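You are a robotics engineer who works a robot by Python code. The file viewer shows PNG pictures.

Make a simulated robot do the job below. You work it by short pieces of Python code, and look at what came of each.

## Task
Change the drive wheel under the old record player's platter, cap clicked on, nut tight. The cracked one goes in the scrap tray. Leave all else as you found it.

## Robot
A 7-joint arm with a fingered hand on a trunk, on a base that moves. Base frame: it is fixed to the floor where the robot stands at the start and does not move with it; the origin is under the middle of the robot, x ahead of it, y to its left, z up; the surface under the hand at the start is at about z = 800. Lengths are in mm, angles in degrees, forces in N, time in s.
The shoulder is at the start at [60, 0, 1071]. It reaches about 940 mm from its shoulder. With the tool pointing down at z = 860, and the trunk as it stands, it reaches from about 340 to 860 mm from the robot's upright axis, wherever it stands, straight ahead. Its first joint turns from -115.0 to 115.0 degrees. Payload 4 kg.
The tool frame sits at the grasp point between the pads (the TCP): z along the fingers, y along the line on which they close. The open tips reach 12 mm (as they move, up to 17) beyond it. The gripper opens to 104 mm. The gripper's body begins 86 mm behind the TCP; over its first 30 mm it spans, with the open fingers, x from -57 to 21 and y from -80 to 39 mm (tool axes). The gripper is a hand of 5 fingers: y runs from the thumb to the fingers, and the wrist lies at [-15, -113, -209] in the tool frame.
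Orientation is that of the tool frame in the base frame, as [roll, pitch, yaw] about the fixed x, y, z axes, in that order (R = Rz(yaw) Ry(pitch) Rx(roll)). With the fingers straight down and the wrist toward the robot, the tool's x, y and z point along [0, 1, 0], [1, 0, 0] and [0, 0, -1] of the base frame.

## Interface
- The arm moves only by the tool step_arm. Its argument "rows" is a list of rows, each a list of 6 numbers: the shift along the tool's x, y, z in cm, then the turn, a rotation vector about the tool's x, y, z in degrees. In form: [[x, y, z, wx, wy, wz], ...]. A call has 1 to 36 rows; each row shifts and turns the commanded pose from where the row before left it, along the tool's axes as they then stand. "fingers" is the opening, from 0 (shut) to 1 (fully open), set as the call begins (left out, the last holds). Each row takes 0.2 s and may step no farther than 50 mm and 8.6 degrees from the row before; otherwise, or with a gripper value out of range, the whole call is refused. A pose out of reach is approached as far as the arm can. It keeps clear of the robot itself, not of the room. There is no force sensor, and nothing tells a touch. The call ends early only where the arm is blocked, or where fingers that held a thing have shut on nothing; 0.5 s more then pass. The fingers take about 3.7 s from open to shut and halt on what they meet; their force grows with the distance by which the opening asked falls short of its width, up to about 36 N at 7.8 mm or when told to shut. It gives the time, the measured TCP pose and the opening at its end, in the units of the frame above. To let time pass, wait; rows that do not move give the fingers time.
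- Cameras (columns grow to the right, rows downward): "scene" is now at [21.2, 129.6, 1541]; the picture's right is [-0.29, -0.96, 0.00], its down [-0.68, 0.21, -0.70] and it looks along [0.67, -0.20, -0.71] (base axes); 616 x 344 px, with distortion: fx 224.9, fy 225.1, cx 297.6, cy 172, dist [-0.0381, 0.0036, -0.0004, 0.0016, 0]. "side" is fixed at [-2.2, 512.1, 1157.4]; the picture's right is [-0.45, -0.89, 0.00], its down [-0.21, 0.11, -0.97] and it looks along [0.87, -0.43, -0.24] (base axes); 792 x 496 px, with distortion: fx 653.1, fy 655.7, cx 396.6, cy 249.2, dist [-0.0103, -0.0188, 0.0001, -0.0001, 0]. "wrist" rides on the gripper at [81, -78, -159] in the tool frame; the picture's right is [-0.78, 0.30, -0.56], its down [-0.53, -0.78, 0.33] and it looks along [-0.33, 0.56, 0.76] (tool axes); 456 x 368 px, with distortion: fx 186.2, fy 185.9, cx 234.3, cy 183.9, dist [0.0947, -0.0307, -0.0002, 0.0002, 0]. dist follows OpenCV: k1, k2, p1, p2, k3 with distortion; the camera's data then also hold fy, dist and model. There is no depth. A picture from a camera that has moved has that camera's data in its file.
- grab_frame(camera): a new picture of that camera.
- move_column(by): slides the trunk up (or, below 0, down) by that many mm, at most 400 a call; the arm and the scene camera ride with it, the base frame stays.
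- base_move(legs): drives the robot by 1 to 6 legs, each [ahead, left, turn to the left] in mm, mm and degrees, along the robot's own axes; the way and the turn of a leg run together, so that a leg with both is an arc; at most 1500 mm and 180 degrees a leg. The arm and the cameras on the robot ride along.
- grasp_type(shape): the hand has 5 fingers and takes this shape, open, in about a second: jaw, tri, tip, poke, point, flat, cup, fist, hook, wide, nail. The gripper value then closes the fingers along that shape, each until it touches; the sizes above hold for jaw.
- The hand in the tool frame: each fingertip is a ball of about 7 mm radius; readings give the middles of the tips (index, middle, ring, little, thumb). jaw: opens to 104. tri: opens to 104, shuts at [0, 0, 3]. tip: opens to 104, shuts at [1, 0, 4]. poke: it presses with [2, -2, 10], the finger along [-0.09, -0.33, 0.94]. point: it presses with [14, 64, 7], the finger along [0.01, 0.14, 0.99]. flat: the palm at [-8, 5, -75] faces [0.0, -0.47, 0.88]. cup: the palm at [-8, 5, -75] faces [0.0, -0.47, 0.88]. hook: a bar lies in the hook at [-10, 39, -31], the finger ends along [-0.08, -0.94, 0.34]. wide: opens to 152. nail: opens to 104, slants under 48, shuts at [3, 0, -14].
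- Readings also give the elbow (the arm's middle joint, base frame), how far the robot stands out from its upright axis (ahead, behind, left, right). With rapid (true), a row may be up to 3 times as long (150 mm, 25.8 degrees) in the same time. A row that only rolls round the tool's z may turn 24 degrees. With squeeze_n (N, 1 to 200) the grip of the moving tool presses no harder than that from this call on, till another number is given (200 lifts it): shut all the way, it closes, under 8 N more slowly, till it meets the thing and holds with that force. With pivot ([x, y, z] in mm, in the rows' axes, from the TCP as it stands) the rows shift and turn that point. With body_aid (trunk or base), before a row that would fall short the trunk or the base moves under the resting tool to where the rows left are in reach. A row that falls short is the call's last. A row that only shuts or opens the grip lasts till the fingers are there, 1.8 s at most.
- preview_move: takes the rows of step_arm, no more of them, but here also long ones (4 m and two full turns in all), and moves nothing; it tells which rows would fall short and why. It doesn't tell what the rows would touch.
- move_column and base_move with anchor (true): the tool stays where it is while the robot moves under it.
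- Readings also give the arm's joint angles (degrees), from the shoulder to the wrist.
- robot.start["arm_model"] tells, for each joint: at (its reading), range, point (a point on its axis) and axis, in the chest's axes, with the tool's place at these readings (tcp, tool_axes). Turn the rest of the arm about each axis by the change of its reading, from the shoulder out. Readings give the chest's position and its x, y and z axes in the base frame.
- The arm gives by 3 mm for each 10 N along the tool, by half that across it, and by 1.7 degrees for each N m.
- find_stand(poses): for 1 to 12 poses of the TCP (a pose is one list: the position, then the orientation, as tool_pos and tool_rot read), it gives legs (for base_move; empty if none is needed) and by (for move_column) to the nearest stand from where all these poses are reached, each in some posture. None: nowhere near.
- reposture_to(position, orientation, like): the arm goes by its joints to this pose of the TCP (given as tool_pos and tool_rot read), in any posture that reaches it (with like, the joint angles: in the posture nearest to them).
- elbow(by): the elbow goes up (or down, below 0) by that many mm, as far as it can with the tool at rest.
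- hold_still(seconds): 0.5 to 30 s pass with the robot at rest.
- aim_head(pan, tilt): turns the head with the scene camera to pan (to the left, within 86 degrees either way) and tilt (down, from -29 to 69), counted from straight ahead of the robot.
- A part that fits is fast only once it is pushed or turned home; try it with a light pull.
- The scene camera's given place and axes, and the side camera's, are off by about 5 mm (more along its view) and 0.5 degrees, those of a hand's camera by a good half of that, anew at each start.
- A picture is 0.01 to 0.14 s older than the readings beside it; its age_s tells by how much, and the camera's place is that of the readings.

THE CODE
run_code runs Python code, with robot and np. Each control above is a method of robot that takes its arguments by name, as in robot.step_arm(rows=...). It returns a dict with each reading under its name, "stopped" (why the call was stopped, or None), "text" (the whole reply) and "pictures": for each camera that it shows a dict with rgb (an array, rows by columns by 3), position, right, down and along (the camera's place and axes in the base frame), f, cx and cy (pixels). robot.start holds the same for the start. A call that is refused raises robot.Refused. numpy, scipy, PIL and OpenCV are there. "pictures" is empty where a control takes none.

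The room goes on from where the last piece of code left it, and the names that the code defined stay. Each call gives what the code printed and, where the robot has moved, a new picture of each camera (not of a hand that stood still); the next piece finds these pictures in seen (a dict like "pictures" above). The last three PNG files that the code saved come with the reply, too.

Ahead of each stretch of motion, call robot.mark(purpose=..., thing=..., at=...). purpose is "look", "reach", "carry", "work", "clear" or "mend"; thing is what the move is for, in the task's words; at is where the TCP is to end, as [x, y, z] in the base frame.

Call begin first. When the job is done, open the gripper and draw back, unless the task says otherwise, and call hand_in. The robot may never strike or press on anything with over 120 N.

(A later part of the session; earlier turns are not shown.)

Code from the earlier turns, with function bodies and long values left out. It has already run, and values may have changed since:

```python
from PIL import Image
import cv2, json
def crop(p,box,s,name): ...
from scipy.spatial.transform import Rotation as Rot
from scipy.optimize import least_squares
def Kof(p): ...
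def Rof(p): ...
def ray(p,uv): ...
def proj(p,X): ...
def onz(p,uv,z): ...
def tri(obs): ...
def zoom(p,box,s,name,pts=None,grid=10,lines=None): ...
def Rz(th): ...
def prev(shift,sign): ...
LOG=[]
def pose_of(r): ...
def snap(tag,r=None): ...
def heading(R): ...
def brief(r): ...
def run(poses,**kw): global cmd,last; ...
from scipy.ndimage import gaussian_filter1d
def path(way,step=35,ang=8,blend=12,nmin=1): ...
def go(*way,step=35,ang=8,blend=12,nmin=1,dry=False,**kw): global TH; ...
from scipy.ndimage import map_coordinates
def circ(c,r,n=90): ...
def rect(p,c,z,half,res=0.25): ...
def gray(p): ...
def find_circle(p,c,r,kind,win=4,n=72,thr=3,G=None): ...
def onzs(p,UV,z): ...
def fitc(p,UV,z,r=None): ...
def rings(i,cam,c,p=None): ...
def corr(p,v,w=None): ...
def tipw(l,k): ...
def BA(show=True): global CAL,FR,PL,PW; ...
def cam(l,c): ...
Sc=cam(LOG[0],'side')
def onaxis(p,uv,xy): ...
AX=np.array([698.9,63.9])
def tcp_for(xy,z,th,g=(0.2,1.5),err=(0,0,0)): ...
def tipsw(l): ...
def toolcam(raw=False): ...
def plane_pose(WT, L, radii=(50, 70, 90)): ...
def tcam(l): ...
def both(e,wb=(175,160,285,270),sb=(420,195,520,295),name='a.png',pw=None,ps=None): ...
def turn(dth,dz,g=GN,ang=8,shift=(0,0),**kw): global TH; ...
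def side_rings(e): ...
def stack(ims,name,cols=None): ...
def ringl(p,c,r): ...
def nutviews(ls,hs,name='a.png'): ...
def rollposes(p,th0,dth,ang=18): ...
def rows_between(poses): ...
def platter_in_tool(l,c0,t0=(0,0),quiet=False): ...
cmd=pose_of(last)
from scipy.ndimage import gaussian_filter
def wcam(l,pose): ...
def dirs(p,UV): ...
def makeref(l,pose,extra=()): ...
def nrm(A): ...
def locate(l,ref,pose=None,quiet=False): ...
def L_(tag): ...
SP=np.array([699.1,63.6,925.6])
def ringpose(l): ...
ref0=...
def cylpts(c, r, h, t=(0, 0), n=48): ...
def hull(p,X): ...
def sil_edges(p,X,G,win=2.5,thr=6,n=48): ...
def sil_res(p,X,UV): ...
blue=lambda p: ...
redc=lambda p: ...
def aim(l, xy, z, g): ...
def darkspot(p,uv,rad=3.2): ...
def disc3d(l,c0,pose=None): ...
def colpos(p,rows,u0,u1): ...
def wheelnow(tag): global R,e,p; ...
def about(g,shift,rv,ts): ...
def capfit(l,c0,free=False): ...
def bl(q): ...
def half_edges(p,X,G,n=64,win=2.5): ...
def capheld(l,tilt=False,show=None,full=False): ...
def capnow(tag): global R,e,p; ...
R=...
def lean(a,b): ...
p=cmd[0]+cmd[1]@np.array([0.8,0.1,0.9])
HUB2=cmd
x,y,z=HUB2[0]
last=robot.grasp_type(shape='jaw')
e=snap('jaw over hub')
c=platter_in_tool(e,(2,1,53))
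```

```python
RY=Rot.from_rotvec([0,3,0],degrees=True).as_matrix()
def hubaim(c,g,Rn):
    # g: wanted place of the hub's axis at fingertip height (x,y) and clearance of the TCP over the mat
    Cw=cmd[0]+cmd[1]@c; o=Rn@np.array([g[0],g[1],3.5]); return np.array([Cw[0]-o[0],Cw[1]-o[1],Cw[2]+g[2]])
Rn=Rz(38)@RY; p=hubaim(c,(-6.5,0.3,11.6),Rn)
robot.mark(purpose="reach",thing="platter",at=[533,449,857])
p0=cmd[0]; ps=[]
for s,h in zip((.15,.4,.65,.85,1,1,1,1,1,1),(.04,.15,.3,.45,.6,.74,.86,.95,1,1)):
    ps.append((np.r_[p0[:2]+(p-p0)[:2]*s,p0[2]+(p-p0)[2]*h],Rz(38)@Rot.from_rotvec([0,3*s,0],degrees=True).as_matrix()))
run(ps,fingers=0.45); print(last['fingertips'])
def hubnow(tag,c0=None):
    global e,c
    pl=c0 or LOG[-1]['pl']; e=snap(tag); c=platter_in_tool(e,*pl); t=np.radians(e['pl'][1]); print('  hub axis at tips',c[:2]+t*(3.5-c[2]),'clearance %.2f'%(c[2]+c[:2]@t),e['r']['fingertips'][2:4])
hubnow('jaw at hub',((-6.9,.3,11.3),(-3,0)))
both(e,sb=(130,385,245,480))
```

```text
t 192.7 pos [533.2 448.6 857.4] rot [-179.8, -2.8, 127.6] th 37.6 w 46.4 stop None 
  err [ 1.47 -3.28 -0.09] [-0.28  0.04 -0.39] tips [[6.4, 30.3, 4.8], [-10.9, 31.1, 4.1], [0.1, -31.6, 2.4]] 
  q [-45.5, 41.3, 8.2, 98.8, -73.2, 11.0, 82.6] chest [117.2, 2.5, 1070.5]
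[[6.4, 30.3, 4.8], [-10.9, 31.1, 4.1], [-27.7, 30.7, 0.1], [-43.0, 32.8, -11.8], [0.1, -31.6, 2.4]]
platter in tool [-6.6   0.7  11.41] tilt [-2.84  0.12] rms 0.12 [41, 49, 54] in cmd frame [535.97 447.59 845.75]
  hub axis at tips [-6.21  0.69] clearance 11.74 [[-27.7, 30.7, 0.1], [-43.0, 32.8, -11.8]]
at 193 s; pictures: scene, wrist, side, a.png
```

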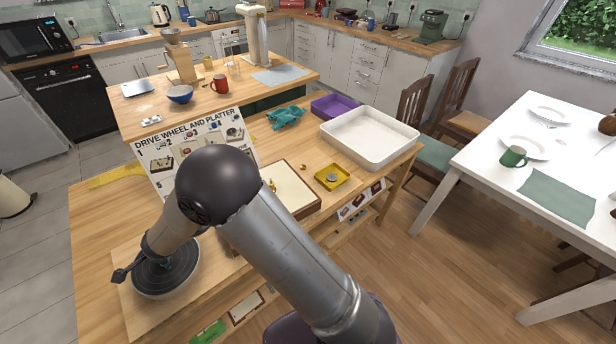

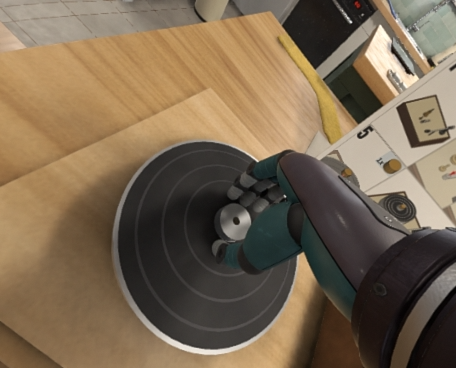

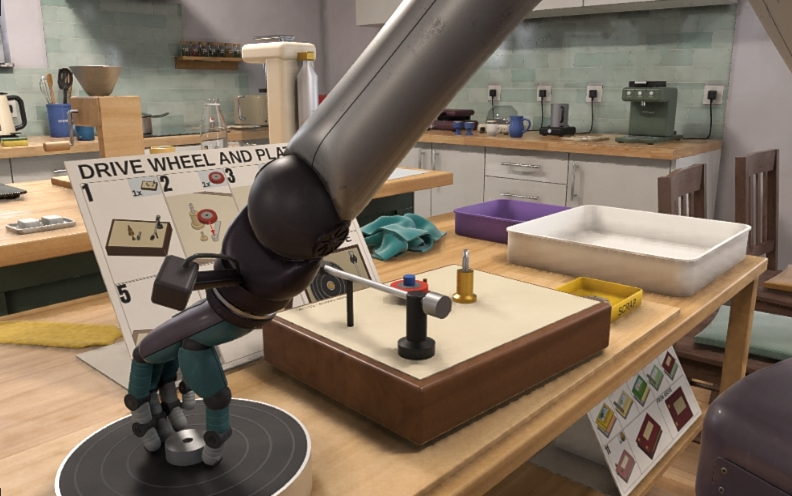

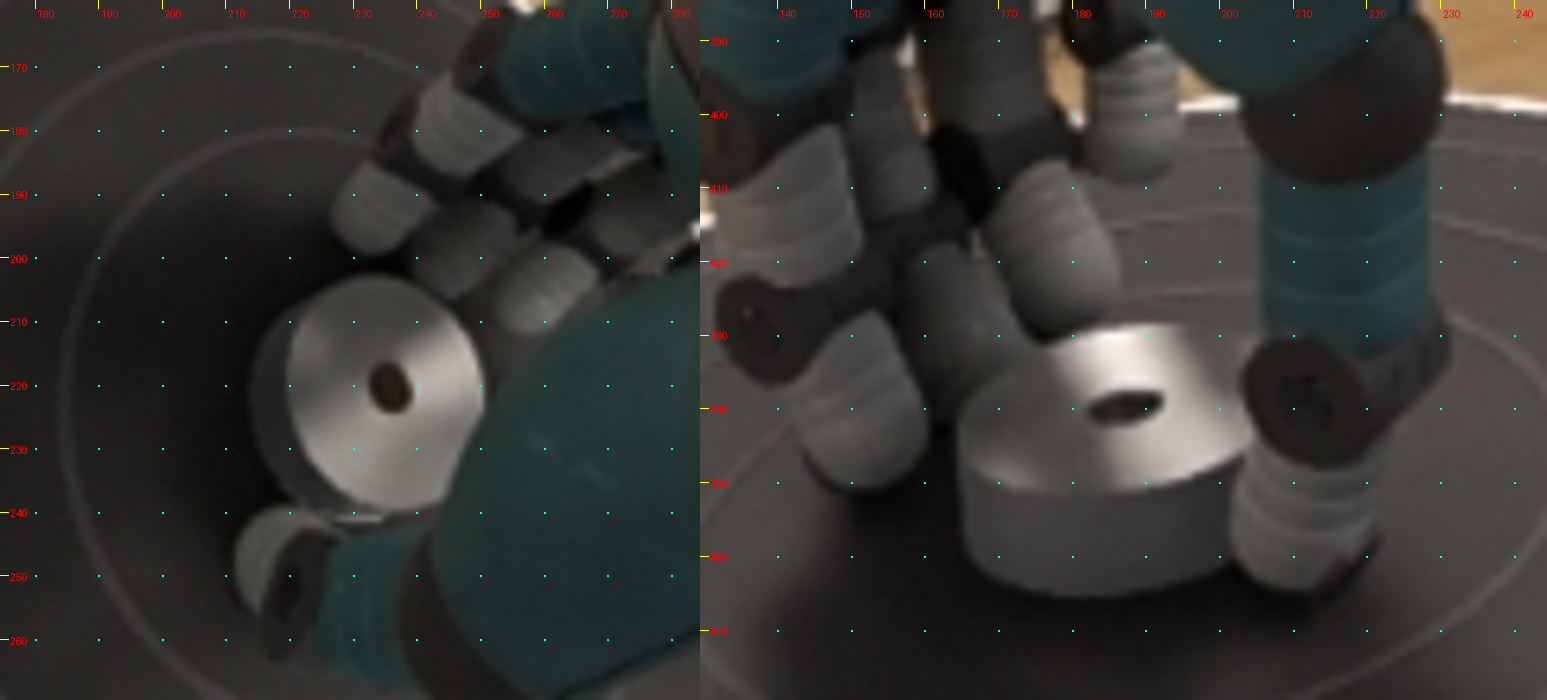

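```python
p=cmd[0]+[0,0,-0.5]
run([(p,cmd[1])]*10,fingers=0,squeeze_n=200)
hubnow('jaw gripped'); both(e,sb=(130,385,245,480))
```

```text
t 195.2 pos [534.5 449.  858.1] rot [-179.8, -2.7, 127.7] th 37.7 w 2.2 stop stopped in row 5: the held thing left the tool; the commanded pose is now the measured one 
  err [ 2.77 -2.88  1.11] [-0.36 -0.03 -0.29] tips [[5.9, 3.8, 2.7], [-12.2, 6.1, 2.4], [-2.1, 8.3, -4.5]] 
  q [-45.1, 41.3, 8.6, 98.6, -72.9, 11.2, 82.0] chest [117.5, 2.7, 1070.5]
time: 195.2
tool_pos: [534.5, 449.0, 858.1]
tool_rot: [-179.8, -2.7, 127.7]
width: 2.2
shape: jaw
fingertips: [[5.9, 3.8, 2.7], [-12.2, 6.1, 2.4], [-27.1, 9.4, -1.3], [-41.9, 5.2, -12.4], [-2.1, 8.3, -4.5]]
joint angles: [-45.1, 41.3, 8.6, 98.6, -72.9, 11.2, 82.0]
elbow: [338.7, 161.8, 1333.7]
joints allow a turn about the tool's z of: [160.0, -170.0]
trunk travel left (down, up): [-651.0, 339.0]
robot x, y, heading: [116.5, -0.6, 0.0]
stands out: [480.0, 276.0, 487.0, 276.0]
chest position: [117.5, 2.7, 1070.5]
chest axes: [[1.0, 0.0019, -0.0014], [-0.0019, 1.0, -0.0021], [0.0014, 0.0021, 1.0]]
head pan, tilt: [-16.9, 45.4]
stopped in row 5: the held thing left the tool; the commanded pose is now the measured one
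platter in tool [-1.79 -7.   15.73] tilt [-24.67  23.3 ] rms 1.06 [19, 20, 10] in cmd frame [526.81 446.81 841.18]
  hub axis at tips [  3.47 -11.98] clearance 13.65 [[-27.1, 9.4, -1.3], [-41.9, 5.2, -12.4]]
at 195 s; pictures: scene, wrist, side, a.png
```

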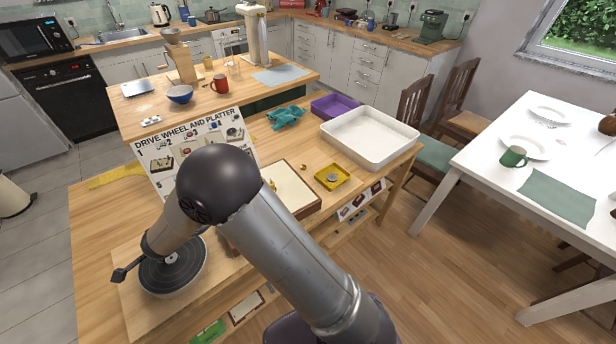

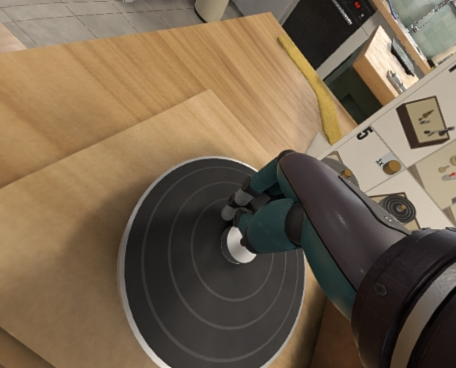

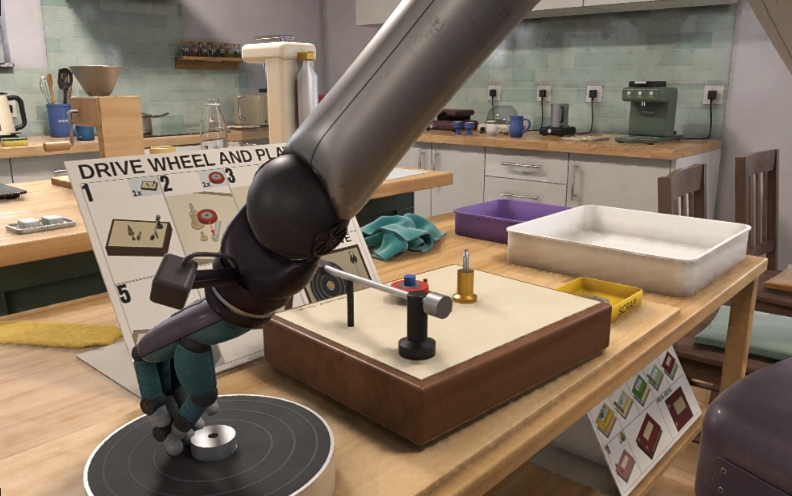

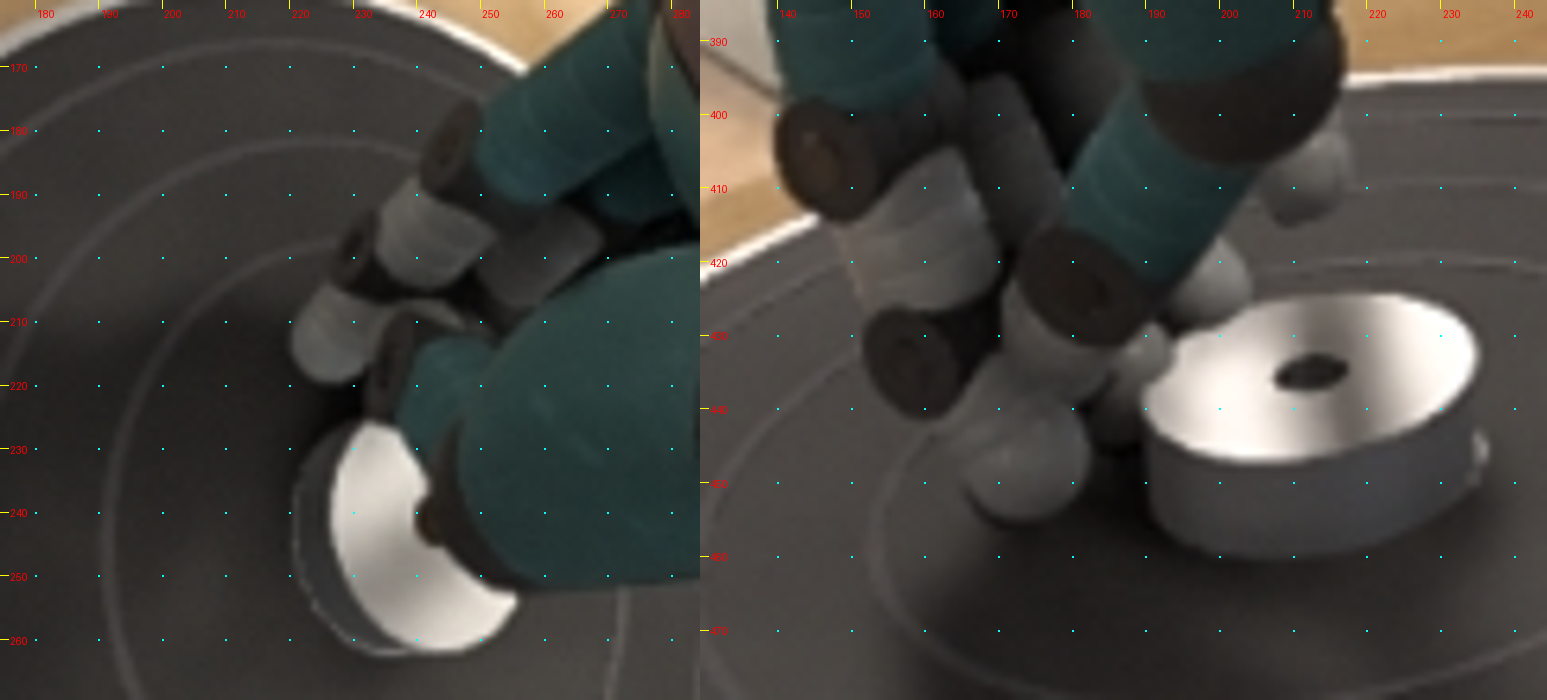

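```python
cmd=pose_of(last); LOG[-1].pop('rings'); x,y,z=cmd[0]
robot.mark(purpose="mend",thing="platter",at=[532,428,890])
run([(np.array([x,y,z+d]),Rz(38)@Rot.from_rotvec([0,a,0],degrees=True).as_matrix()) for d,a in ((8,2.5),(20,1.5),(30,.5),(36,0))],fingers=0.12); TH=38
last=robot.grasp_type(shape='tri'); brief(last)
e=snap('tri again'); q=tcam(e); zoom(q,(150,150,300,300),5,'a.png')
```

```text
t 196.8 pos [533.1 450.  894.1] rot [-179.9, 0.1, 128.0] th 38.0 w 11.6 stop None 
  err [-1.4  1.   0. ] [-0.14  0.02 -0.  ] tips [[6.0, 12.8, 6.1], [-10.8, 13.7, 3.6], [-1.1, -16.2, 1.9]] 
  q [-40.9, 38.0, 16.2, 97.8, -65.8, 19.0, 71.3] chest [117.2, 2.5, 1070.5]
t 197.7 pos [533.1 450.  894.1] rot [-179.9, 0.1, 128.0] th 38.0 w 102.6 stop None 
  err [-1.4  1.   0. ] [-0.14  0.02 -0.  ] tips [[9.5, 58.2, 3.0], [-8.9, 58.3, 4.2], [-1.0, -58.5, 1.9]] 
  q [-40.9, 37.9, 16.1, 97.9, -65.8, 19.0, 71.3] chest [117.2, 2.5, 1070.5]
at 198 s; pictures: scene, wrist, side, a.png
```

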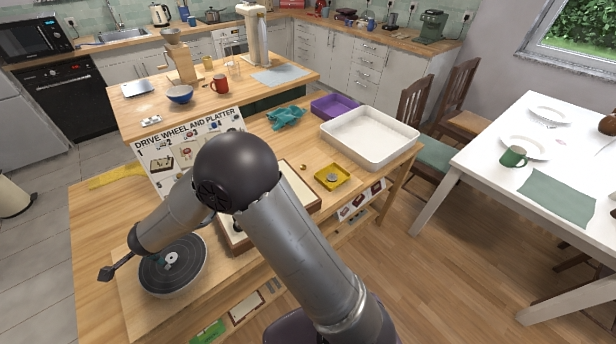

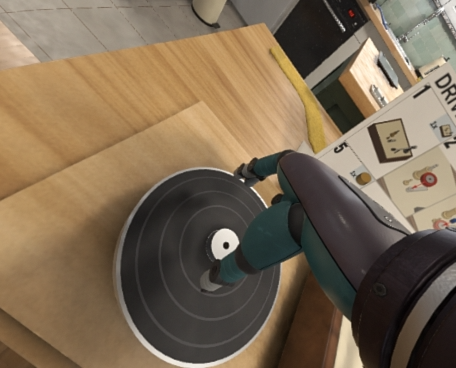

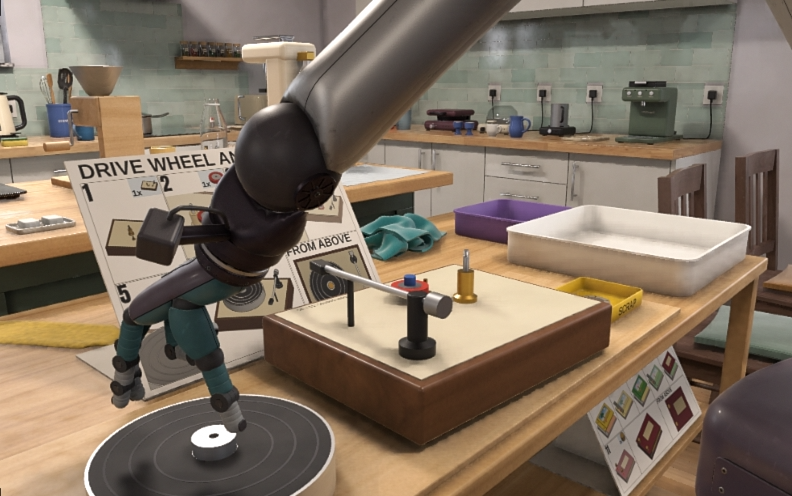

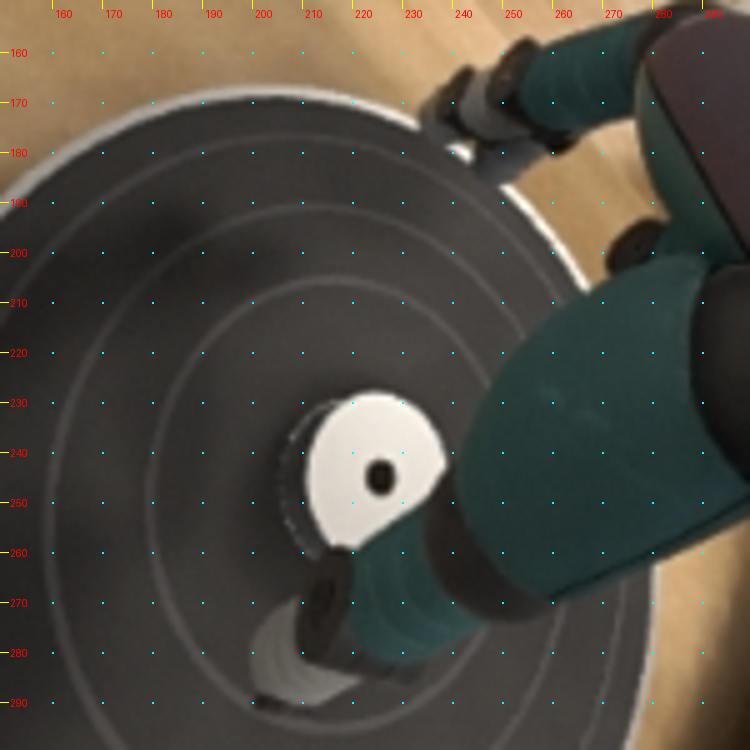

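```python
c0=onz(q,(225.7,245),35.3); c=platter_in_tool(e,(*c0[:2],48.3))
p=hubaim(c,(-2.0,0.7,11.2),Rz(38)); p0=cmd[0]
robot.mark(purpose="reach",thing="platter",at=[float(v) for v in p])
ps=[(np.r_[p0[:2]+(p-p0)[:2]*s,p0[2]+(p-p0)[2]*h],Rz(38)) for s,h in zip((.15,.4,.65,.85,1,1,1,1,1,1),(.04,.15,.3,.45,.6,.74,.86,.95,1,1))]
run(ps,fingers=0.45)
hubnow('at hub6',((-2,.7,11.3),(0,0)))
d=c-[-2.0,0.7,11.1]
if abs(d[0])>.3 or abs(d[2])>.35 or abs(d[1])>.7:
    p=cmd[0]+cmd[1]@(d*.85); run([(p,cmd[1])]*2); hubnow('at hub7')
```

```text
platter in tool [-22.97 -14.98  47.36] tilt [-0.02  0.07] rms 0.11 [48, 60, 62] in cmd frame [536.84 421.68 846.74]
t 200.0 pos [534.4 424.2 858.4] rot [-179.9, 0.1, 128.0] th 38.0 w 46.4 stop None 
  err [-0.65  1.38  0.46] [-0.14  0.02 -0.  ] tips [[9.4, 30.5, 4.6], [-7.9, 29.6, 3.5], [0.2, -32.0, 2.6]] 
  q [-48.0, 39.0, 3.4, 102.5, -77.4, 9.4, 86.1] chest [117.1, 2.5, 1070.5]
platter in tool [-0.04  0.54 12.14] tilt [-0.12  0.14] rms 0.12 [43, 51, 56] in cmd frame [535.5  423.13 845.8 ]
  hub axis at tips [-0.02  0.52] clearance 12.14 [[-24.2, -7.8, -55.1], [-37.0, -8.1, -61.3]]
t 200.5 pos [532.2 423.6 857. ] rot [-179.9, 0.1, 128.0] th 38.0 w 46.5 stop None 
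  err [-1.72 -0.45 -0.06] [-0.14  0.02 -0.  ] tips [[9.4, 30.5, 4.6], [-7.9, 29.6, 3.5], [0.2, -32.0, 2.6]] 
  q [-48.5, 39.2, 3.0, 102.4, -77.7, 9.4, 86.7] chest [117.1, 2.5, 1070.5]
platter in tool [-1.9  0.5 10.9] tilt [-0.05  0.13] rms 0.10 [43, 51, 54] in cmd frame [535.47 422.87 846.16]
  hub axis at tips [-1.89  0.48] clearance 10.91 [[-24.2, -7.8, -55.1], [-37.0, -8.1, -61.3]]
at 201 s; pictures: scene, wrist, side
```

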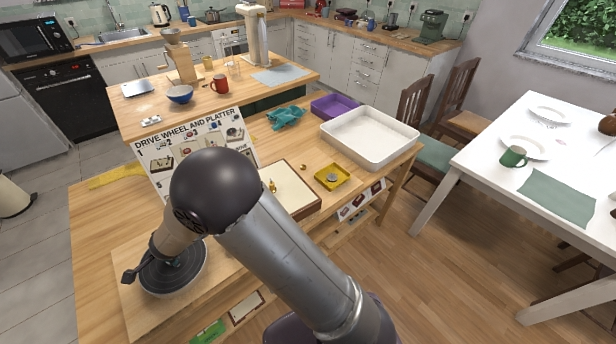

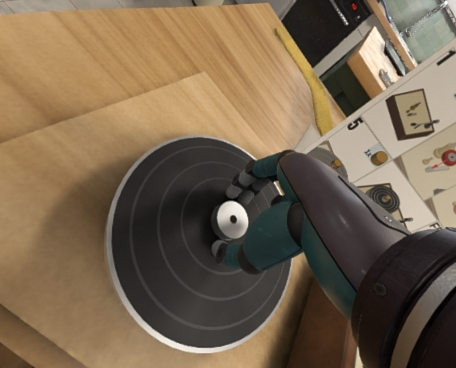

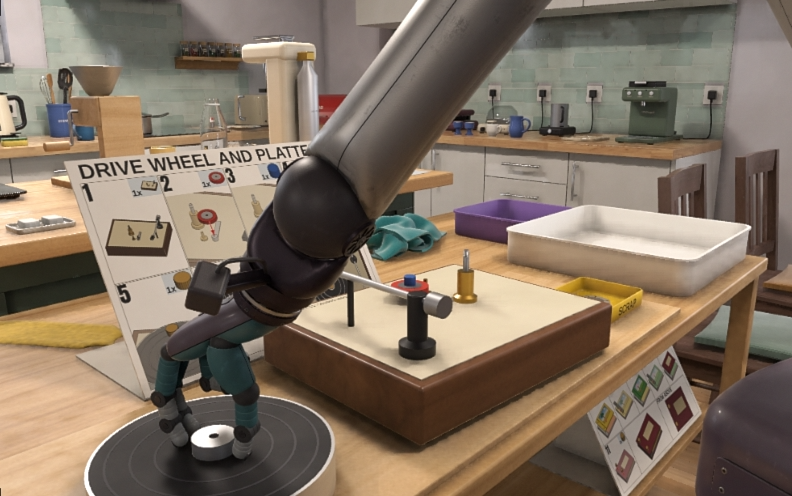

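```python
def side_pl(l,xy,z=846):
    p=cam(l,'side'); c=np.array(xy,float)
    for it in range(2):
        o=[]
        for r0 in (50,70,90):
            UV=find_circle(p,(*c,z),r0,'ridge',5); v,res=fitc(p,UV,z,r0); o.append(v[:2])
        c=np.mean(o,0)
    return c
a=side_pl(L_('jaw at hub'),(537,444.5)); b=side_pl(L_('at hub7'),(534.5,423.5)); print(a,b)
dC=(np.array([535.48,423.0])-b)-(np.array([535.95,447.4])-a); print('change of cmd-true',dC)
print(side_pl(LOG[0],AX,925.6),side_pl(L_('at hub'),AX,925.6))
ims=[]
for t in ('cap over deck','over cap','cap done'):
    l=L_(t); q=wcam(l,l['pose']); u=proj(q,(*SP[:2],935))[0].astype(int)
    ims.append(zoom(q,(u[0]-22,u[1]-20,u[0]+22,u[1]+20),11,'a.png',grid=0,pts=np.vstack([proj(q,circ((*SP[:2],947.4),4,12)),proj(q,circ((*SP[:2],919.8),10.5,24))])))
stack(ims,'a.png')
OFF=np.array([0.6+dC[0],3.0+dC[1],-0.8]); print(OFF)
x,y,z=cmd[0]
ps=path([(x,y,z+8,38),(x,y,1022,38),(*(SP[:2]+OFF[:2]),1022,38),(*(SP[:2]+OFF[:2]),980,38)],42,8,14)
print(len(ps),np.array([p for p,_ in ps]).round(0)); print(robot.preview_move(rows=rows_between([cmd]+ps))['text'][:100])
```

```text
[538.39 443.96] [535.86 422.36]
change of cmd-true [ 2.06 -2.79]
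[700.02  62.97] [699.91  62.96]
[ 2.66  0.21 -0.8 ]
16 [[ 534.  424.  885.]
 [ 534.  424.  925.]
 [ 534.  424.  964.]
 [ 534.  423. 1004.]
 [ 543.  404. 1022.]
 [ 560.  368. 1022.]
 [ 577.  332. 1022.]
 [ 594.  296. 1022.]
 [ 610.  260. 1022.]
 [ 627.  224. 1022.]
 [ 644.  188. 1022.]
 [ 661.  152. 1022.]
 [ 678.  116. 1022.]
 [ 694.   80. 1021.]
 [ 702.   64. 1000.]
 [ 702.   64.  980.]]
every row is in reach
fingertips at the last pose, as now bent (base frame): [[719.0, 90.0, 976.0],
at 201 s; pictures: scene, wrist, side, a.png
```

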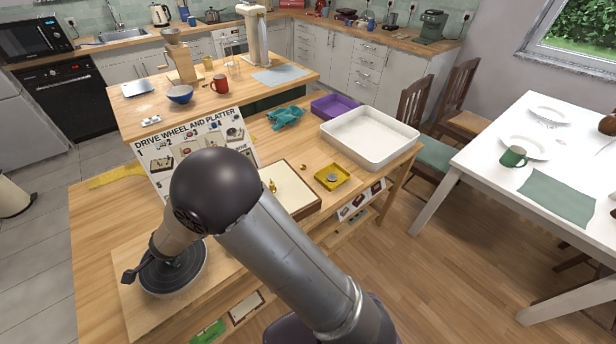

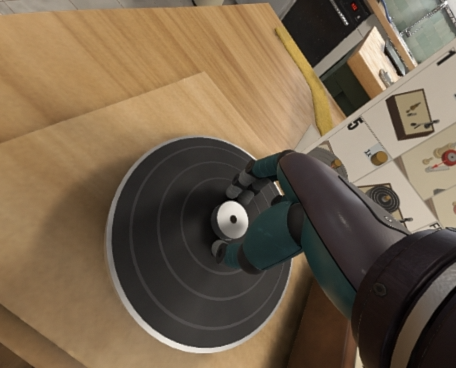

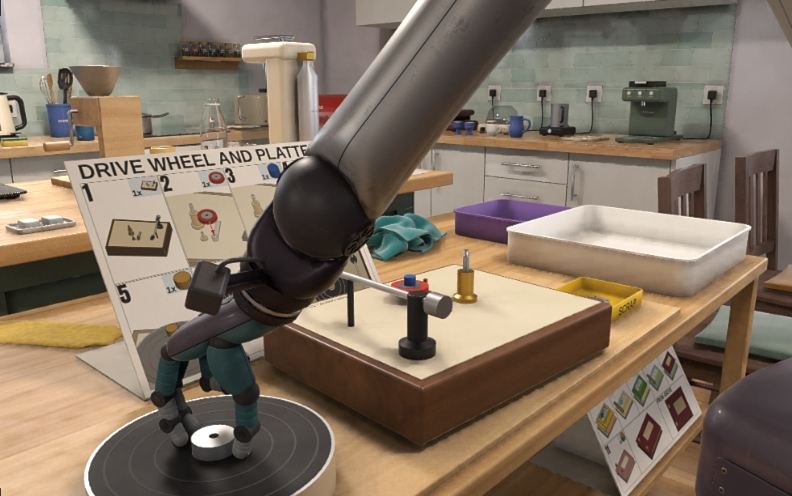

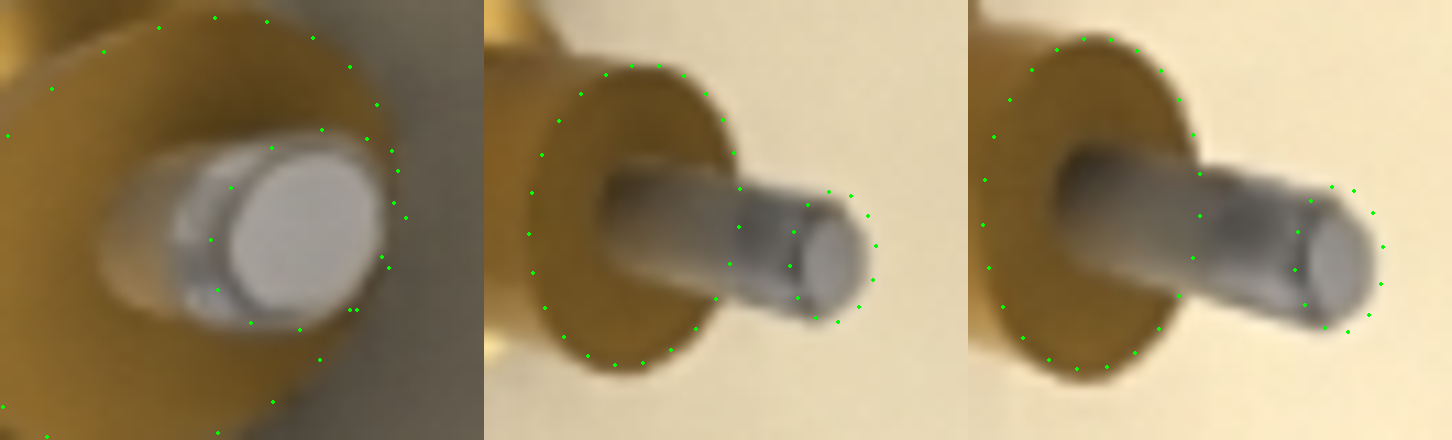

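```python
def flow(a,b,pts,camn='side',win=15):
    A=gray(a[camn]).astype(np.uint8);B=gray(b[camn]).astype(np.uint8); f=np.array(pts,np.float32).reshape(-1,1,2)
    g,st,er=cv2.calcOpticalFlowPyrLK(A,B,f,None,winSize=(win,win),maxLevel=1,criteria=(3,50,1e-3)); return (g-f)[:,0]
pts=[(420,379),(416,350),(465,298),(600,303),(274,314),(629,304),(300,245),(330,286)]
i0=[i for i,l in enumerate(LOG) if l['tag']=='cap done'][0]
for l in [L_('old in tray')]+LOG[i0:]: print('%14s'%l['tag'],flow(L_('old in tray'),l,pts).ravel())
d=np.abs(LOG[-1]['side']['rgb'].astype(int)-L_('over hub2')['side']['rgb']).sum(2); Image.fromarray(np.clip(d*2,0,255).astype('uint8')).save('a.png')
```

```text
old in tray [0. 0. 0. 0. 0. 0. 0. 0. 0. 0. 0. 0. 0. 0. 0. 0.]
      cap done [ 0.02  0.05 -0.35  0.15 -0.33  0.37 19.44 -3.38 -0.02 -0.01 -0.02 -0.02
  0.   -0.01  0.    0.01]
     over hub2 [   0.09   -0.03   -0.45   -0.07   -0.09   -0.02   19.82   -3.92    0.12
   -0.02   -0.01   -0.08   77.43 -143.51   -0.     -0.01]
       at hub2 [   0.1    -0.03   -0.38   -0.09   -0.08   -0.03   19.79   -3.88    1.67
    0.13    0.01   -0.1    66.4  -123.48    0.     -0.01]
       at hub3 [   0.1    -0.03   -0.4    -0.05   -0.08   -0.02   19.87   -3.86    3.12
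    0.58   -0.     -0.09   63.14 -120.53    0.01    0.  ]
  hub gripped2 [   0.09   -0.03   -0.37   -0.04   -0.08   -0.02   19.87   -3.86    3.69
    1.01    0.     -0.09   62.55 -119.54   -0.01   -0.01]
         pl +8 [  -0.03    0.02   -0.49   -0.18   -0.08   -0.02   19.84   -3.87    0.05
   -0.05   -0.     -0.09   72.08 -133.28    0.01    0.  ]
        pl +8b [   0.01    0.02   -0.48   -0.09   -0.09   -0.01   19.9    -3.88    0.05
   -0.05   -0.     -0.09   72.21 -133.13    0.01   -0.01]
  hub reopened [  -0.01    0.01   -0.4    -0.12   -0.08   -0.01   19.9    -3.88   -1.9
   -1.24    0.01   -0.1    70.2  -130.01   -0.01   -0.  ]
       at hub4 [  -0.01    0.01   -0.42   -0.03   -0.08   -0.02   19.83   -3.89    2.37
    0.35   -0.01   -0.09   64.53 -121.86    0.     -0.01]
       at hub5 [  -0.02    0.01   -0.45    0.     -0.08   -0.02   19.8    -3.89    2.97
    0.54    0.01   -0.09   63.63 -120.9     0.      0.01]
  hub gripped3 [   0.      0.02   -0.42   -0.03   -0.08   -0.02   19.86   -3.87    3.41
    0.68   -0.     -0.09   62.92 -119.73    0.      0.  ]
        pl2 +8 [  -0.      0.02   -0.41   -0.04   -0.08   -0.02   19.85   -3.86   -1.08
   -0.77   -0.     -0.09   72.7  -132.12    0.     -0.01]
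       pl2 +8b [  -0.      0.02   -0.42   -0.13   -0.08   -0.01   19.84   -3.87    0.07
   -0.03   -0.     -0.09   74.36 -136.08   -0.     -0.  ]
      pl2 down [  -0.      0.02   -0.38   -0.05   -0.09   -0.02   19.86   -3.86    0.62
   -0.22   -0.01   -0.08   69.42 -127.22    0.      0.  ]
  jaw over hub [-0.1   0.08 -0.43 -0.06 -0.09 -0.02 19.84 -3.87  0.18 -0.01 -0.01 -0.09
 -0.   -0.01 -0.   -0.01]
    jaw at hub [   0.01    0.02   -0.41   -0.     -0.08   -0.01   19.84   -3.85    0.9
    0.07    0.01   -0.1    66.48 -123.05    0.01    0.  ]
   jaw gripped [   0.85    0.11    0.11    0.14    0.24    0.07   20.16   -3.88    0.23
   -0.27    0.15   -0.1    68.88 -126.25    0.      0.  ]
     tri again [ 1.07  0.07  0.31  0.03  0.39  0.02 20.03 -3.89  0.79  0.12  0.23 -0.16
 -0.07 -0.19 -0.    0.  ]
       at hub6 [   1.07    0.07    0.31   -0.08    0.39    0.02   20.04   -3.85   15.48
    6.42    0.23   -0.15   45.99 -108.46    0.88    0.89]
       at hub7 [   1.08    0.07    0.34   -0.06    0.39    0.02   20.     -3.85   16.7
    6.94    0.23   -0.16   45.57 -107.42    1.03    0.96]
at 201 s; pictures: a.png
```

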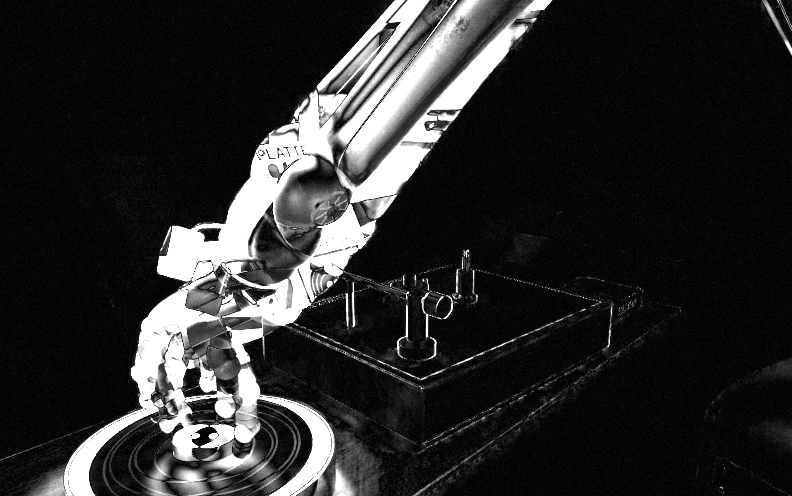

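```python
def planar_shift(a,b):
    A=gaussian_filter(gray(a['side']),.8);B=gaussian_filter(gray(b['side']),.8); Xs=[];T=[]
    cNL,cFL,cNR=PW['dNL'],PW['dFL'],PW['dNR']; cFR=cFL+cNR-cNL
    cent=[u+(v-u)*s for u,v,r in ((cNL,cFL,(0,.8)),(cNL,cNR,(0,1)),(cNR,cFR,(0,.8)),(cFR,cFL,(0,.12))) for s in np.linspace(*r,int(22*(r[1]-r[0])))]
    for X in cent:
        u,v=np.round(proj(Sc,X)[0]).astype(int); V,U=np.mgrid[v-4:v+5,u-4:u+5]; Xs.append(onzs(Sc,np.c_[U.ravel(),V.ravel()],880)); T.append(A[V,U].ravel())
    for X in [(*SP[:2],z) for z in (925,935,944)]+[(SP[0]+s*5.7,SP[1]+s*8.8,z) for s in (1,-1) for z in (895,905,915)]+[(678,235,z) for z in (885,895,905)]:
        u,v=np.round(proj(Sc,X)[0]).astype(int); V,U=np.mgrid[v-4:v+5,u-4:u+5]; Xs.append(np.array([onaxis(Sc,uv,X[:2]) for uv in zip(U.ravel(),V.ravel())])); T.append(A[V,U].ravel())
    Xs=np.array(Xs).reshape(-1,3); T=nrm(np.array(T))
    def f(x):
        Y=(Xs-SP)@Rot.from_euler('z',x[2]*.3,degrees=True).as_matrix().T+SP+[x[0],x[1],0]; uv=proj(Sc,Y)
        return (nrm(map_coordinates(B,[uv[:,1],uv[:,0]],order=3).reshape(-1,81))-T).ravel()
    s=least_squares(f,[.1,.1,.1],loss='soft_l1',f_scale=.02); return s.x*[1,1,.3]
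print(planar_shift(L_('old in tray'),L_('jaw over hub')))
SH=planar_shift(L_('jaw over hub'),L_('tri again')); print(SH)
SP2=SP+[SH[0],SH[1],0]
def shifted(ref):
    r=dict(ref); X=ref['X'].copy(); k=abs(X[:,:,2]-880).max(1)<.01
    X[k]=(X[k]-SP)@Rot.from_euler('z',SH[2],degrees=True).as_matrix().T+SP2; r['X']=X; return r
ref1=shifted(ref0); print(SP2)
```

```text
[0.03 0.08 0.03]
[-0.35 -0.62  0.07]
[698.75  62.98 925.6 ]
at 201 s; pictures: none, as the robot has not moved
```

```python
run([cmd],fingers=0,squeeze_n=30)
hubnow('hub gripped4')
assert last['stopped'] is None and last['width']>18
HUB2=cmd; x,y,z=cmd[0]
robot.mark(purpose="carry",thing="platter",at=[699,63,980])
run([(np.array([x,y,z+d]),cmd[1]) for d in (1,3,6,8)])
hubnow('pl3 +8')
last=robot.hold_still(seconds=0.8); brief(last)
hubnow('pl3 +8b'); both(e,sb=(155,375,270,470))
print([darkspot(tcam(l),(232,218),5) for l in LOG[-3:]], lean(LOG[-3],e))
```

```text
t 202.2 pos [532.2 423.4 857. ] rot [-179.9, 0.2, 128.0] th 38.0 w 27.8 stop None 
  err [-1.72 -0.65 -0.06] [-0.22 -0.04 -0.  ] tips [[9.0, 19.4, 3.5], [-8.7, 21.6, 4.2], [-0.5, -23.4, 2.8]] 
  q [-48.8, 39.2, 2.8, 102.4, -77.9, 9.3, 87.1] chest [117.2, 2.3, 1070.5]
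platter in tool [-1.66  0.55 11.02] tilt [-0.11  0.12] rms 0.15 [46, 51, 57] in cmd frame [535.37 423.09 846.04]
  hub axis at tips [-1.64  0.53] clearance 11.03 [[-24.4, -7.4, -60.3], [-36.2, -8.1, -68.0]]
t 203.4 pos [532.8 424.5 863.4] rot [-179.8, 0.0, 128.2] th 38.2 w 24.5 stop None 
  err [-1.12  0.45 -1.66] [-0.12  0.16  0.2 ] tips [[8.0, 21.3, 3.9], [-9.7, 20.9, 4.6], [0.2, -21.5, 2.9]] 
  q [-47.1, 38.4, 4.9, 102.6, -75.7, 10.5, 84.0] chest [117.6, 3.0, 1070.4]
platter in tool [-1.11  0.97 11.78] tilt [ 0.86 -0.48] rms 0.12 [45, 52, 56] in cmd frame [535.37 423.78 853.28]
  hub axis at tips [-1.24  1.04] clearance 11.75 [[-25.1, -3.1, -65.2], [-37.2, -6.1, -71.6]]
t 204.2 pos [533.1 425.4 866.3] rot [-179.8, 0.0, 128.2] th 38.2 w 24.1 stop None 
  err [-0.82  1.35  1.24] [-0.12  0.16  0.2 ] tips [[8.0, 21.3, 3.9], [-9.7, 20.9, 4.6], [0.2, -21.5, 2.9]] 
  q [-46.2, 38.1, 6.1, 102.4, -74.5, 11.2, 82.4] chest [117.6, 3.0, 1070.5]
platter in tool [-1.    0.98 11.8 ] tilt [ 1.36 -0.51] rms 0.11 [46, 51, 56] in cmd frame [535.31 423.87 853.25]
  hub axis at tips [-1.2   1.06] clearance 11.77 [[-25.1, -3.1, -65.2], [-37.2, -6.1, -71.6]]
[array([232.79, 218.79]), array([232.21, 218.25]), array([232.2 , 218.22])] [ 0.06 -0.11]
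at 204 s; pictures: scene, wrist, side, a.png
```

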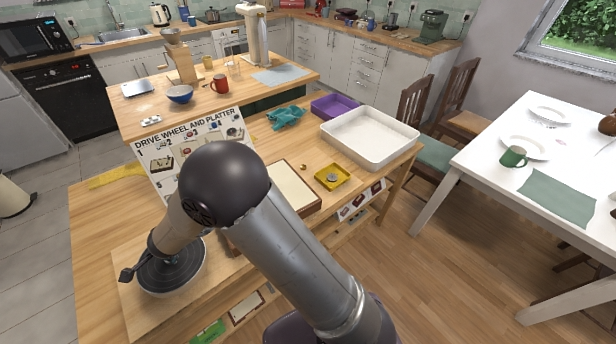

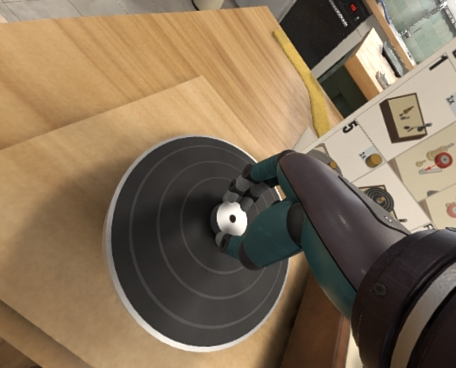

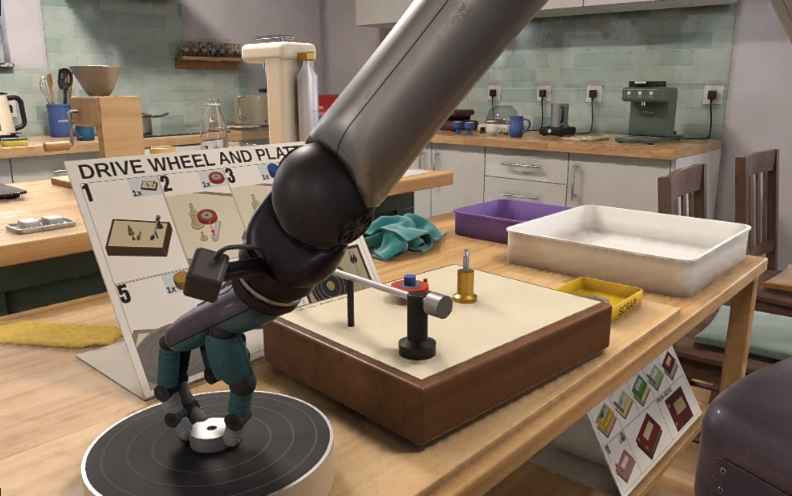

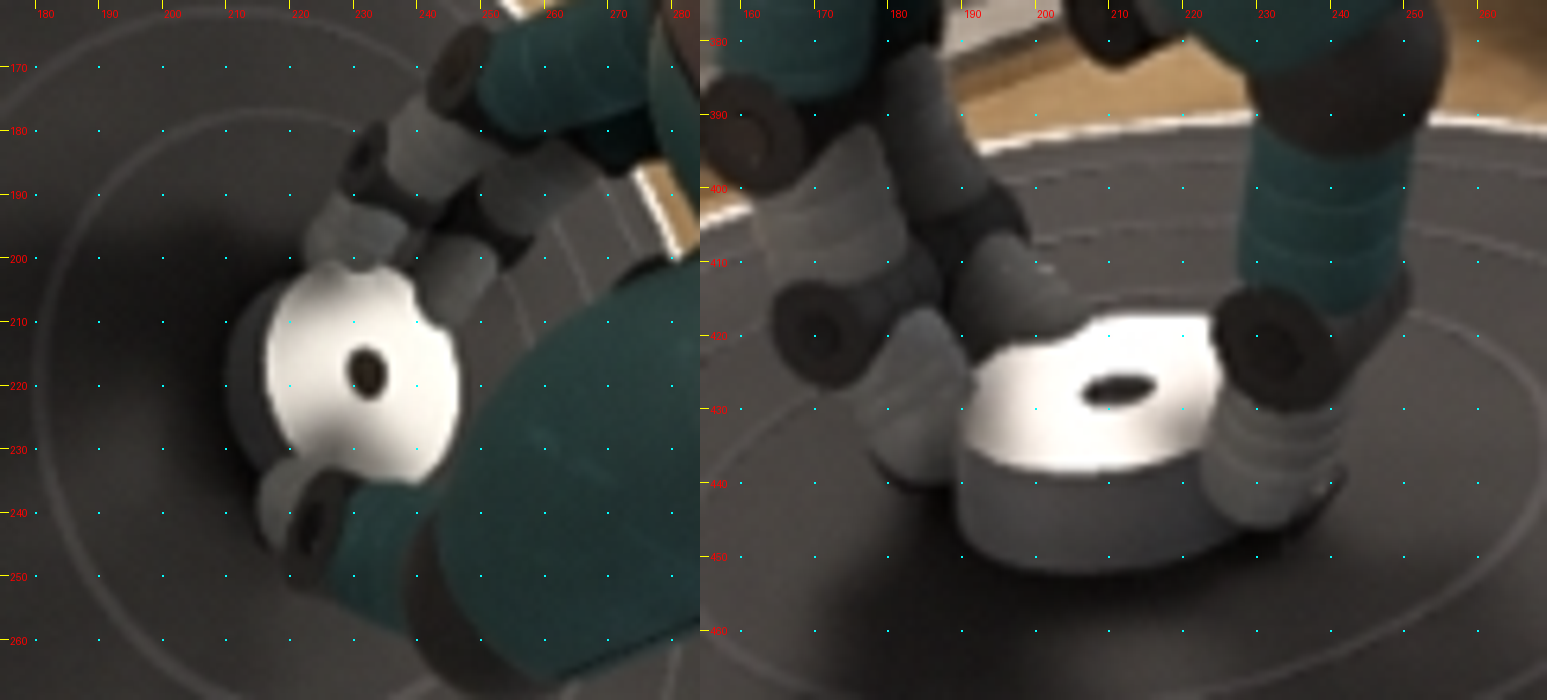

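```python
x,y,z=HUB2[0]
run([(np.array([x,y,z+d]),cmd[1]) for d in (13,24,36,42)])
hubnow('pl3 +42')
ok=abs(c[0]+1.0)<0.55 and c[2]<12.2 and np.abs(e['pl'][1]).max()<2.6
if ok:
    tgt=SP2[:2]+OFF[:2]-(Rz(38)@np.array([c[0],c[1],0]))[:2]
    Wp=np.array([(x,y,z+42),(x,y,1024),(*tgt,1024),(*tgt,975)]); s=np.r_[0,np.cumsum(np.linalg.norm(np.diff(Wp,axis=0),axis=1))]
    u=np.linspace(0,s[-1],1001); D=np.stack([np.interp(u,s,Wp[:,i]) for i in range(3)],1); E=np.vstack([2*D[0]-D[:0:-1],D,2*D[-1]-D[-2::-1]]); D=gaussian_filter1d(E,20/s[-1]*1000,axis=0)[1000:2001]
    v=np.array([10,22,32,38,40,40,40,40,40,40,40,40,38,34,28,21,14,7.]); t=np.cumsum(v)/v.sum()*s[-1]
    run([(np.array([np.interp(a,u,D[:,i]) for i in range(3)]),Rz(38)) for a in t])
    def plnow(tag):
        global p,R,B
        hubnow(tag); p,R=locate(e,ref1); n=np.array([*np.radians(e['pl'][1]),1]); B=p+R@(c+6*n); nw=-(R@n)
        print('bore bottom',B,'off spindle',B[:2]-SP2[:2],'axis lean',np.degrees(nw[:2]))
        both(e,sb=(375,180,565,330))
    plnow('pl over spindle')
```

```text
t 205.6 pos [532.5 425.4 899.7] rot [-179.7, 0.1, 128.2] th 38.2 w 24.1 stop None 
  err [-1.42  1.35  0.64] [-0.26  0.17  0.2 ] tips [[8.0, 21.3, 3.9], [-9.7, 20.9, 4.6], [0.2, -21.5, 2.9]] 
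  q [-39.3, 34.5, 15.1, 102.2, -65.3, 16.6, 70.4] chest [117.7, 2.9, 1070.5]
platter in tool [-1.01  0.99 11.79] tilt [ 1.11 -0.51] rms 0.11 [46, 51, 56] in cmd frame [535.32 423.87 887.27]
  hub axis at tips [-1.17  1.06] clearance 11.76 [[-25.1, -3.1, -65.2], [-37.2, -6.1, -71.6]]
t 209.8 pos [699.6  62.7 974.5] rot [-179.8, 0.0, 128.2] th 38.2 w 23.7 stop None 
  err [-0.41 -0.68 -0.5 ] [-0.12  0.16  0.2 ] tips [[8.9, 19.8, 4.0], [-8.9, 21.5, 3.7], [-3.4, -21.8, 3.5]] 
  q [44.5, 39.5, 58.5, 98.6, -21.7, 28.3, -23.7] chest [118.5, 0.2, 1070.7]
platter in tool [-1.35  0.87 11.96] tilt [ 1.92 -0.44] rms 0.13 [43, 51, 57] in cmd frame [701.52  62.85 963.04]
  hub axis at tips [-1.63  0.94] clearance 11.91 [[-25.1, -3.1, -65.2], [-37.2, -6.1, -71.6]]
located [699.29  63.23 975.09] d [-0.31  0.53  0.59  0.09  0.05 -0.19] sd [0.11 0.13 0.17] n 88 / 122 cmd-true [ 0.71  0.15 -0.09]
bore bottom [700.59  62.83 957.13] off spindle [ 1.84 -0.16] axis lean [ 1.73 -1.22]
at 210 s; pictures: scene, wrist, side, a.png
```

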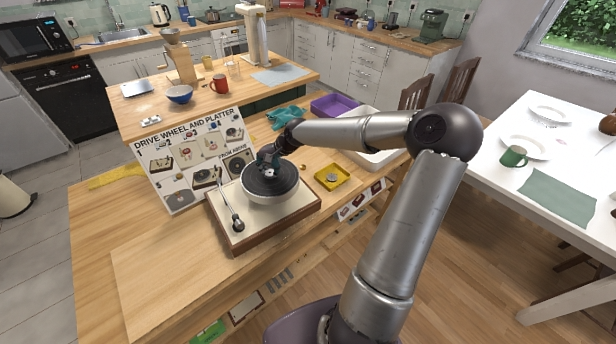

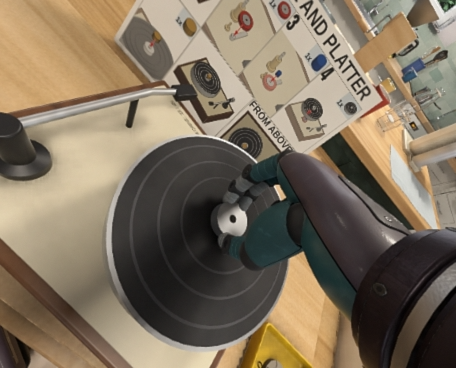

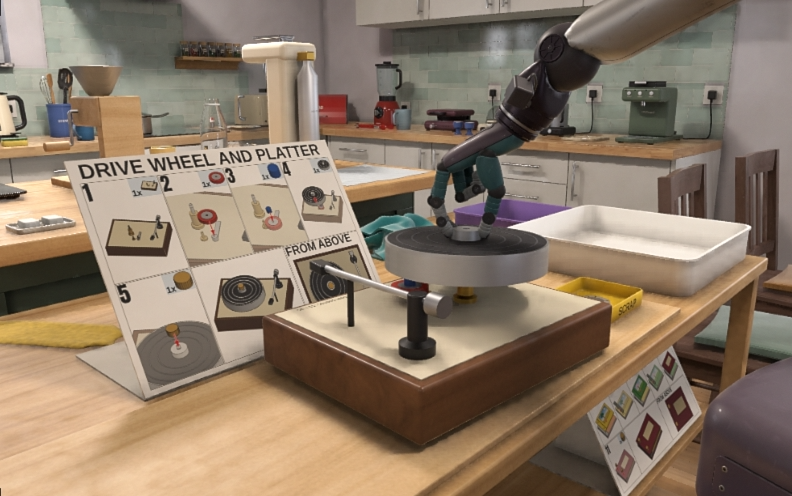

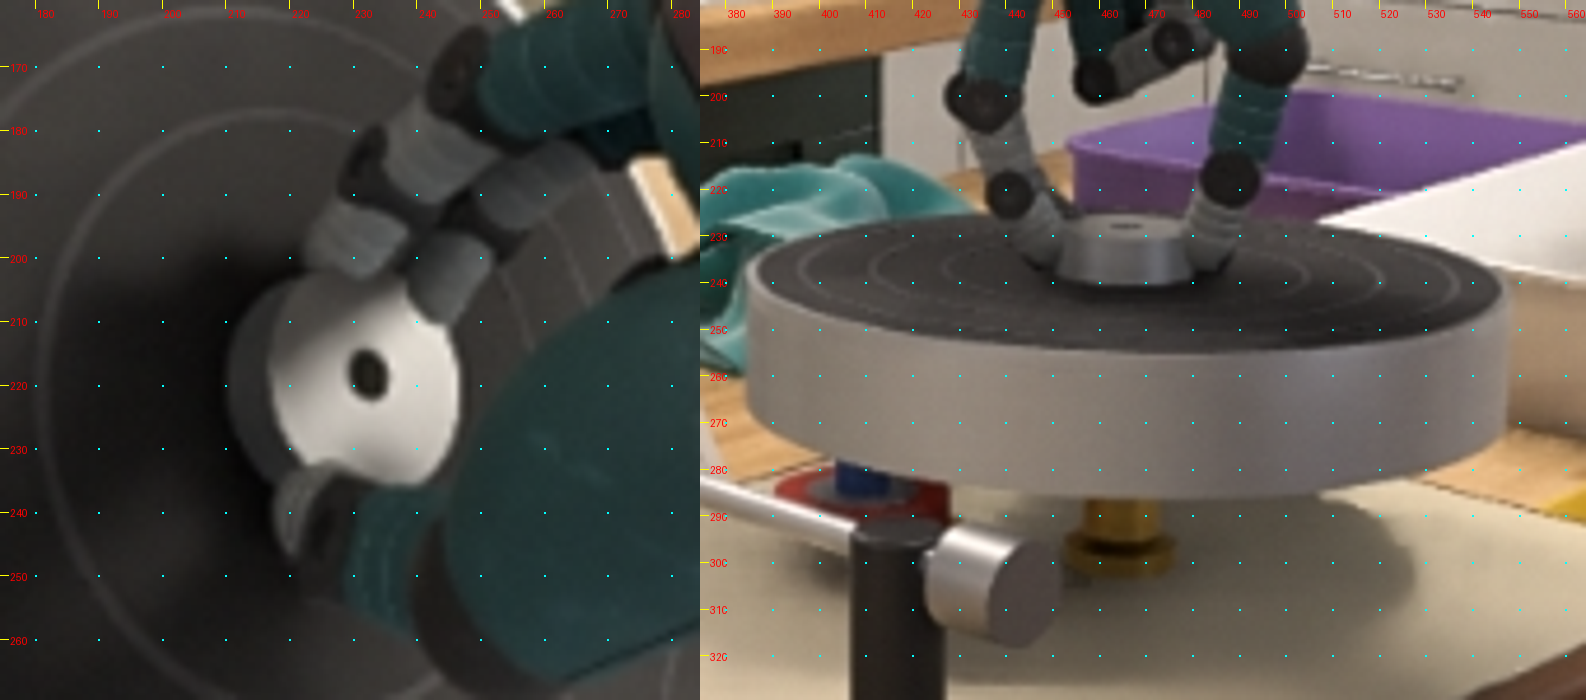

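```python
robot.mark(purpose="carry",thing="platter",at=[698,63,938])
g=c+6*np.array([*np.radians(e['pl'][1]),1])
run(about(g,(-1.85,0.15),(-1.1,-1.5,0),[(.45,-3.5),(.9,-7),(1,-8.5)]))
plnow('pl at tip')
```

```text
t 210.9 pos [699.4  63.3 965.4] rot [179.6, 1.8, 128.1] th 38.1 w 23.8 stop None 
  err [ 1.71 -0.57 -1.05] [-0.07  0.08  0.1 ] tips [[8.1, 19.6, 4.3], [-8.9, 21.5, 3.7], [-0.5, -21.5, 3.6]] 
  q [43.7, 38.7, 56.9, 100.7, -22.9, 24.7, -23.1] chest [118.4, 0.2, 1070.7]
platter in tool [-0.63  0.72 12.01] tilt [ 2.03 -0.13] rms 0.12 [44, 51, 57] in cmd frame [698.96  63.58 954.47]
  hub axis at tips [-0.94  0.74] clearance 11.99 [[-25.1, -3.1, -65.2], [-37.2, -6.1, -71.6]]
located [697.42  63.1  966.11] d [-1.98 -0.2   0.71  0.09  0.03 -0.16] sd [0.08 0.12 0.14] n 95 / 122 cmd-true [0.26 0.78 0.33]
bore bottom [698.67  62.86 948.13] off spindle [-0.08 -0.13] axis lean [-0.03 -0.44]
at 211 s; pictures: scene, wrist, side, a.png
```

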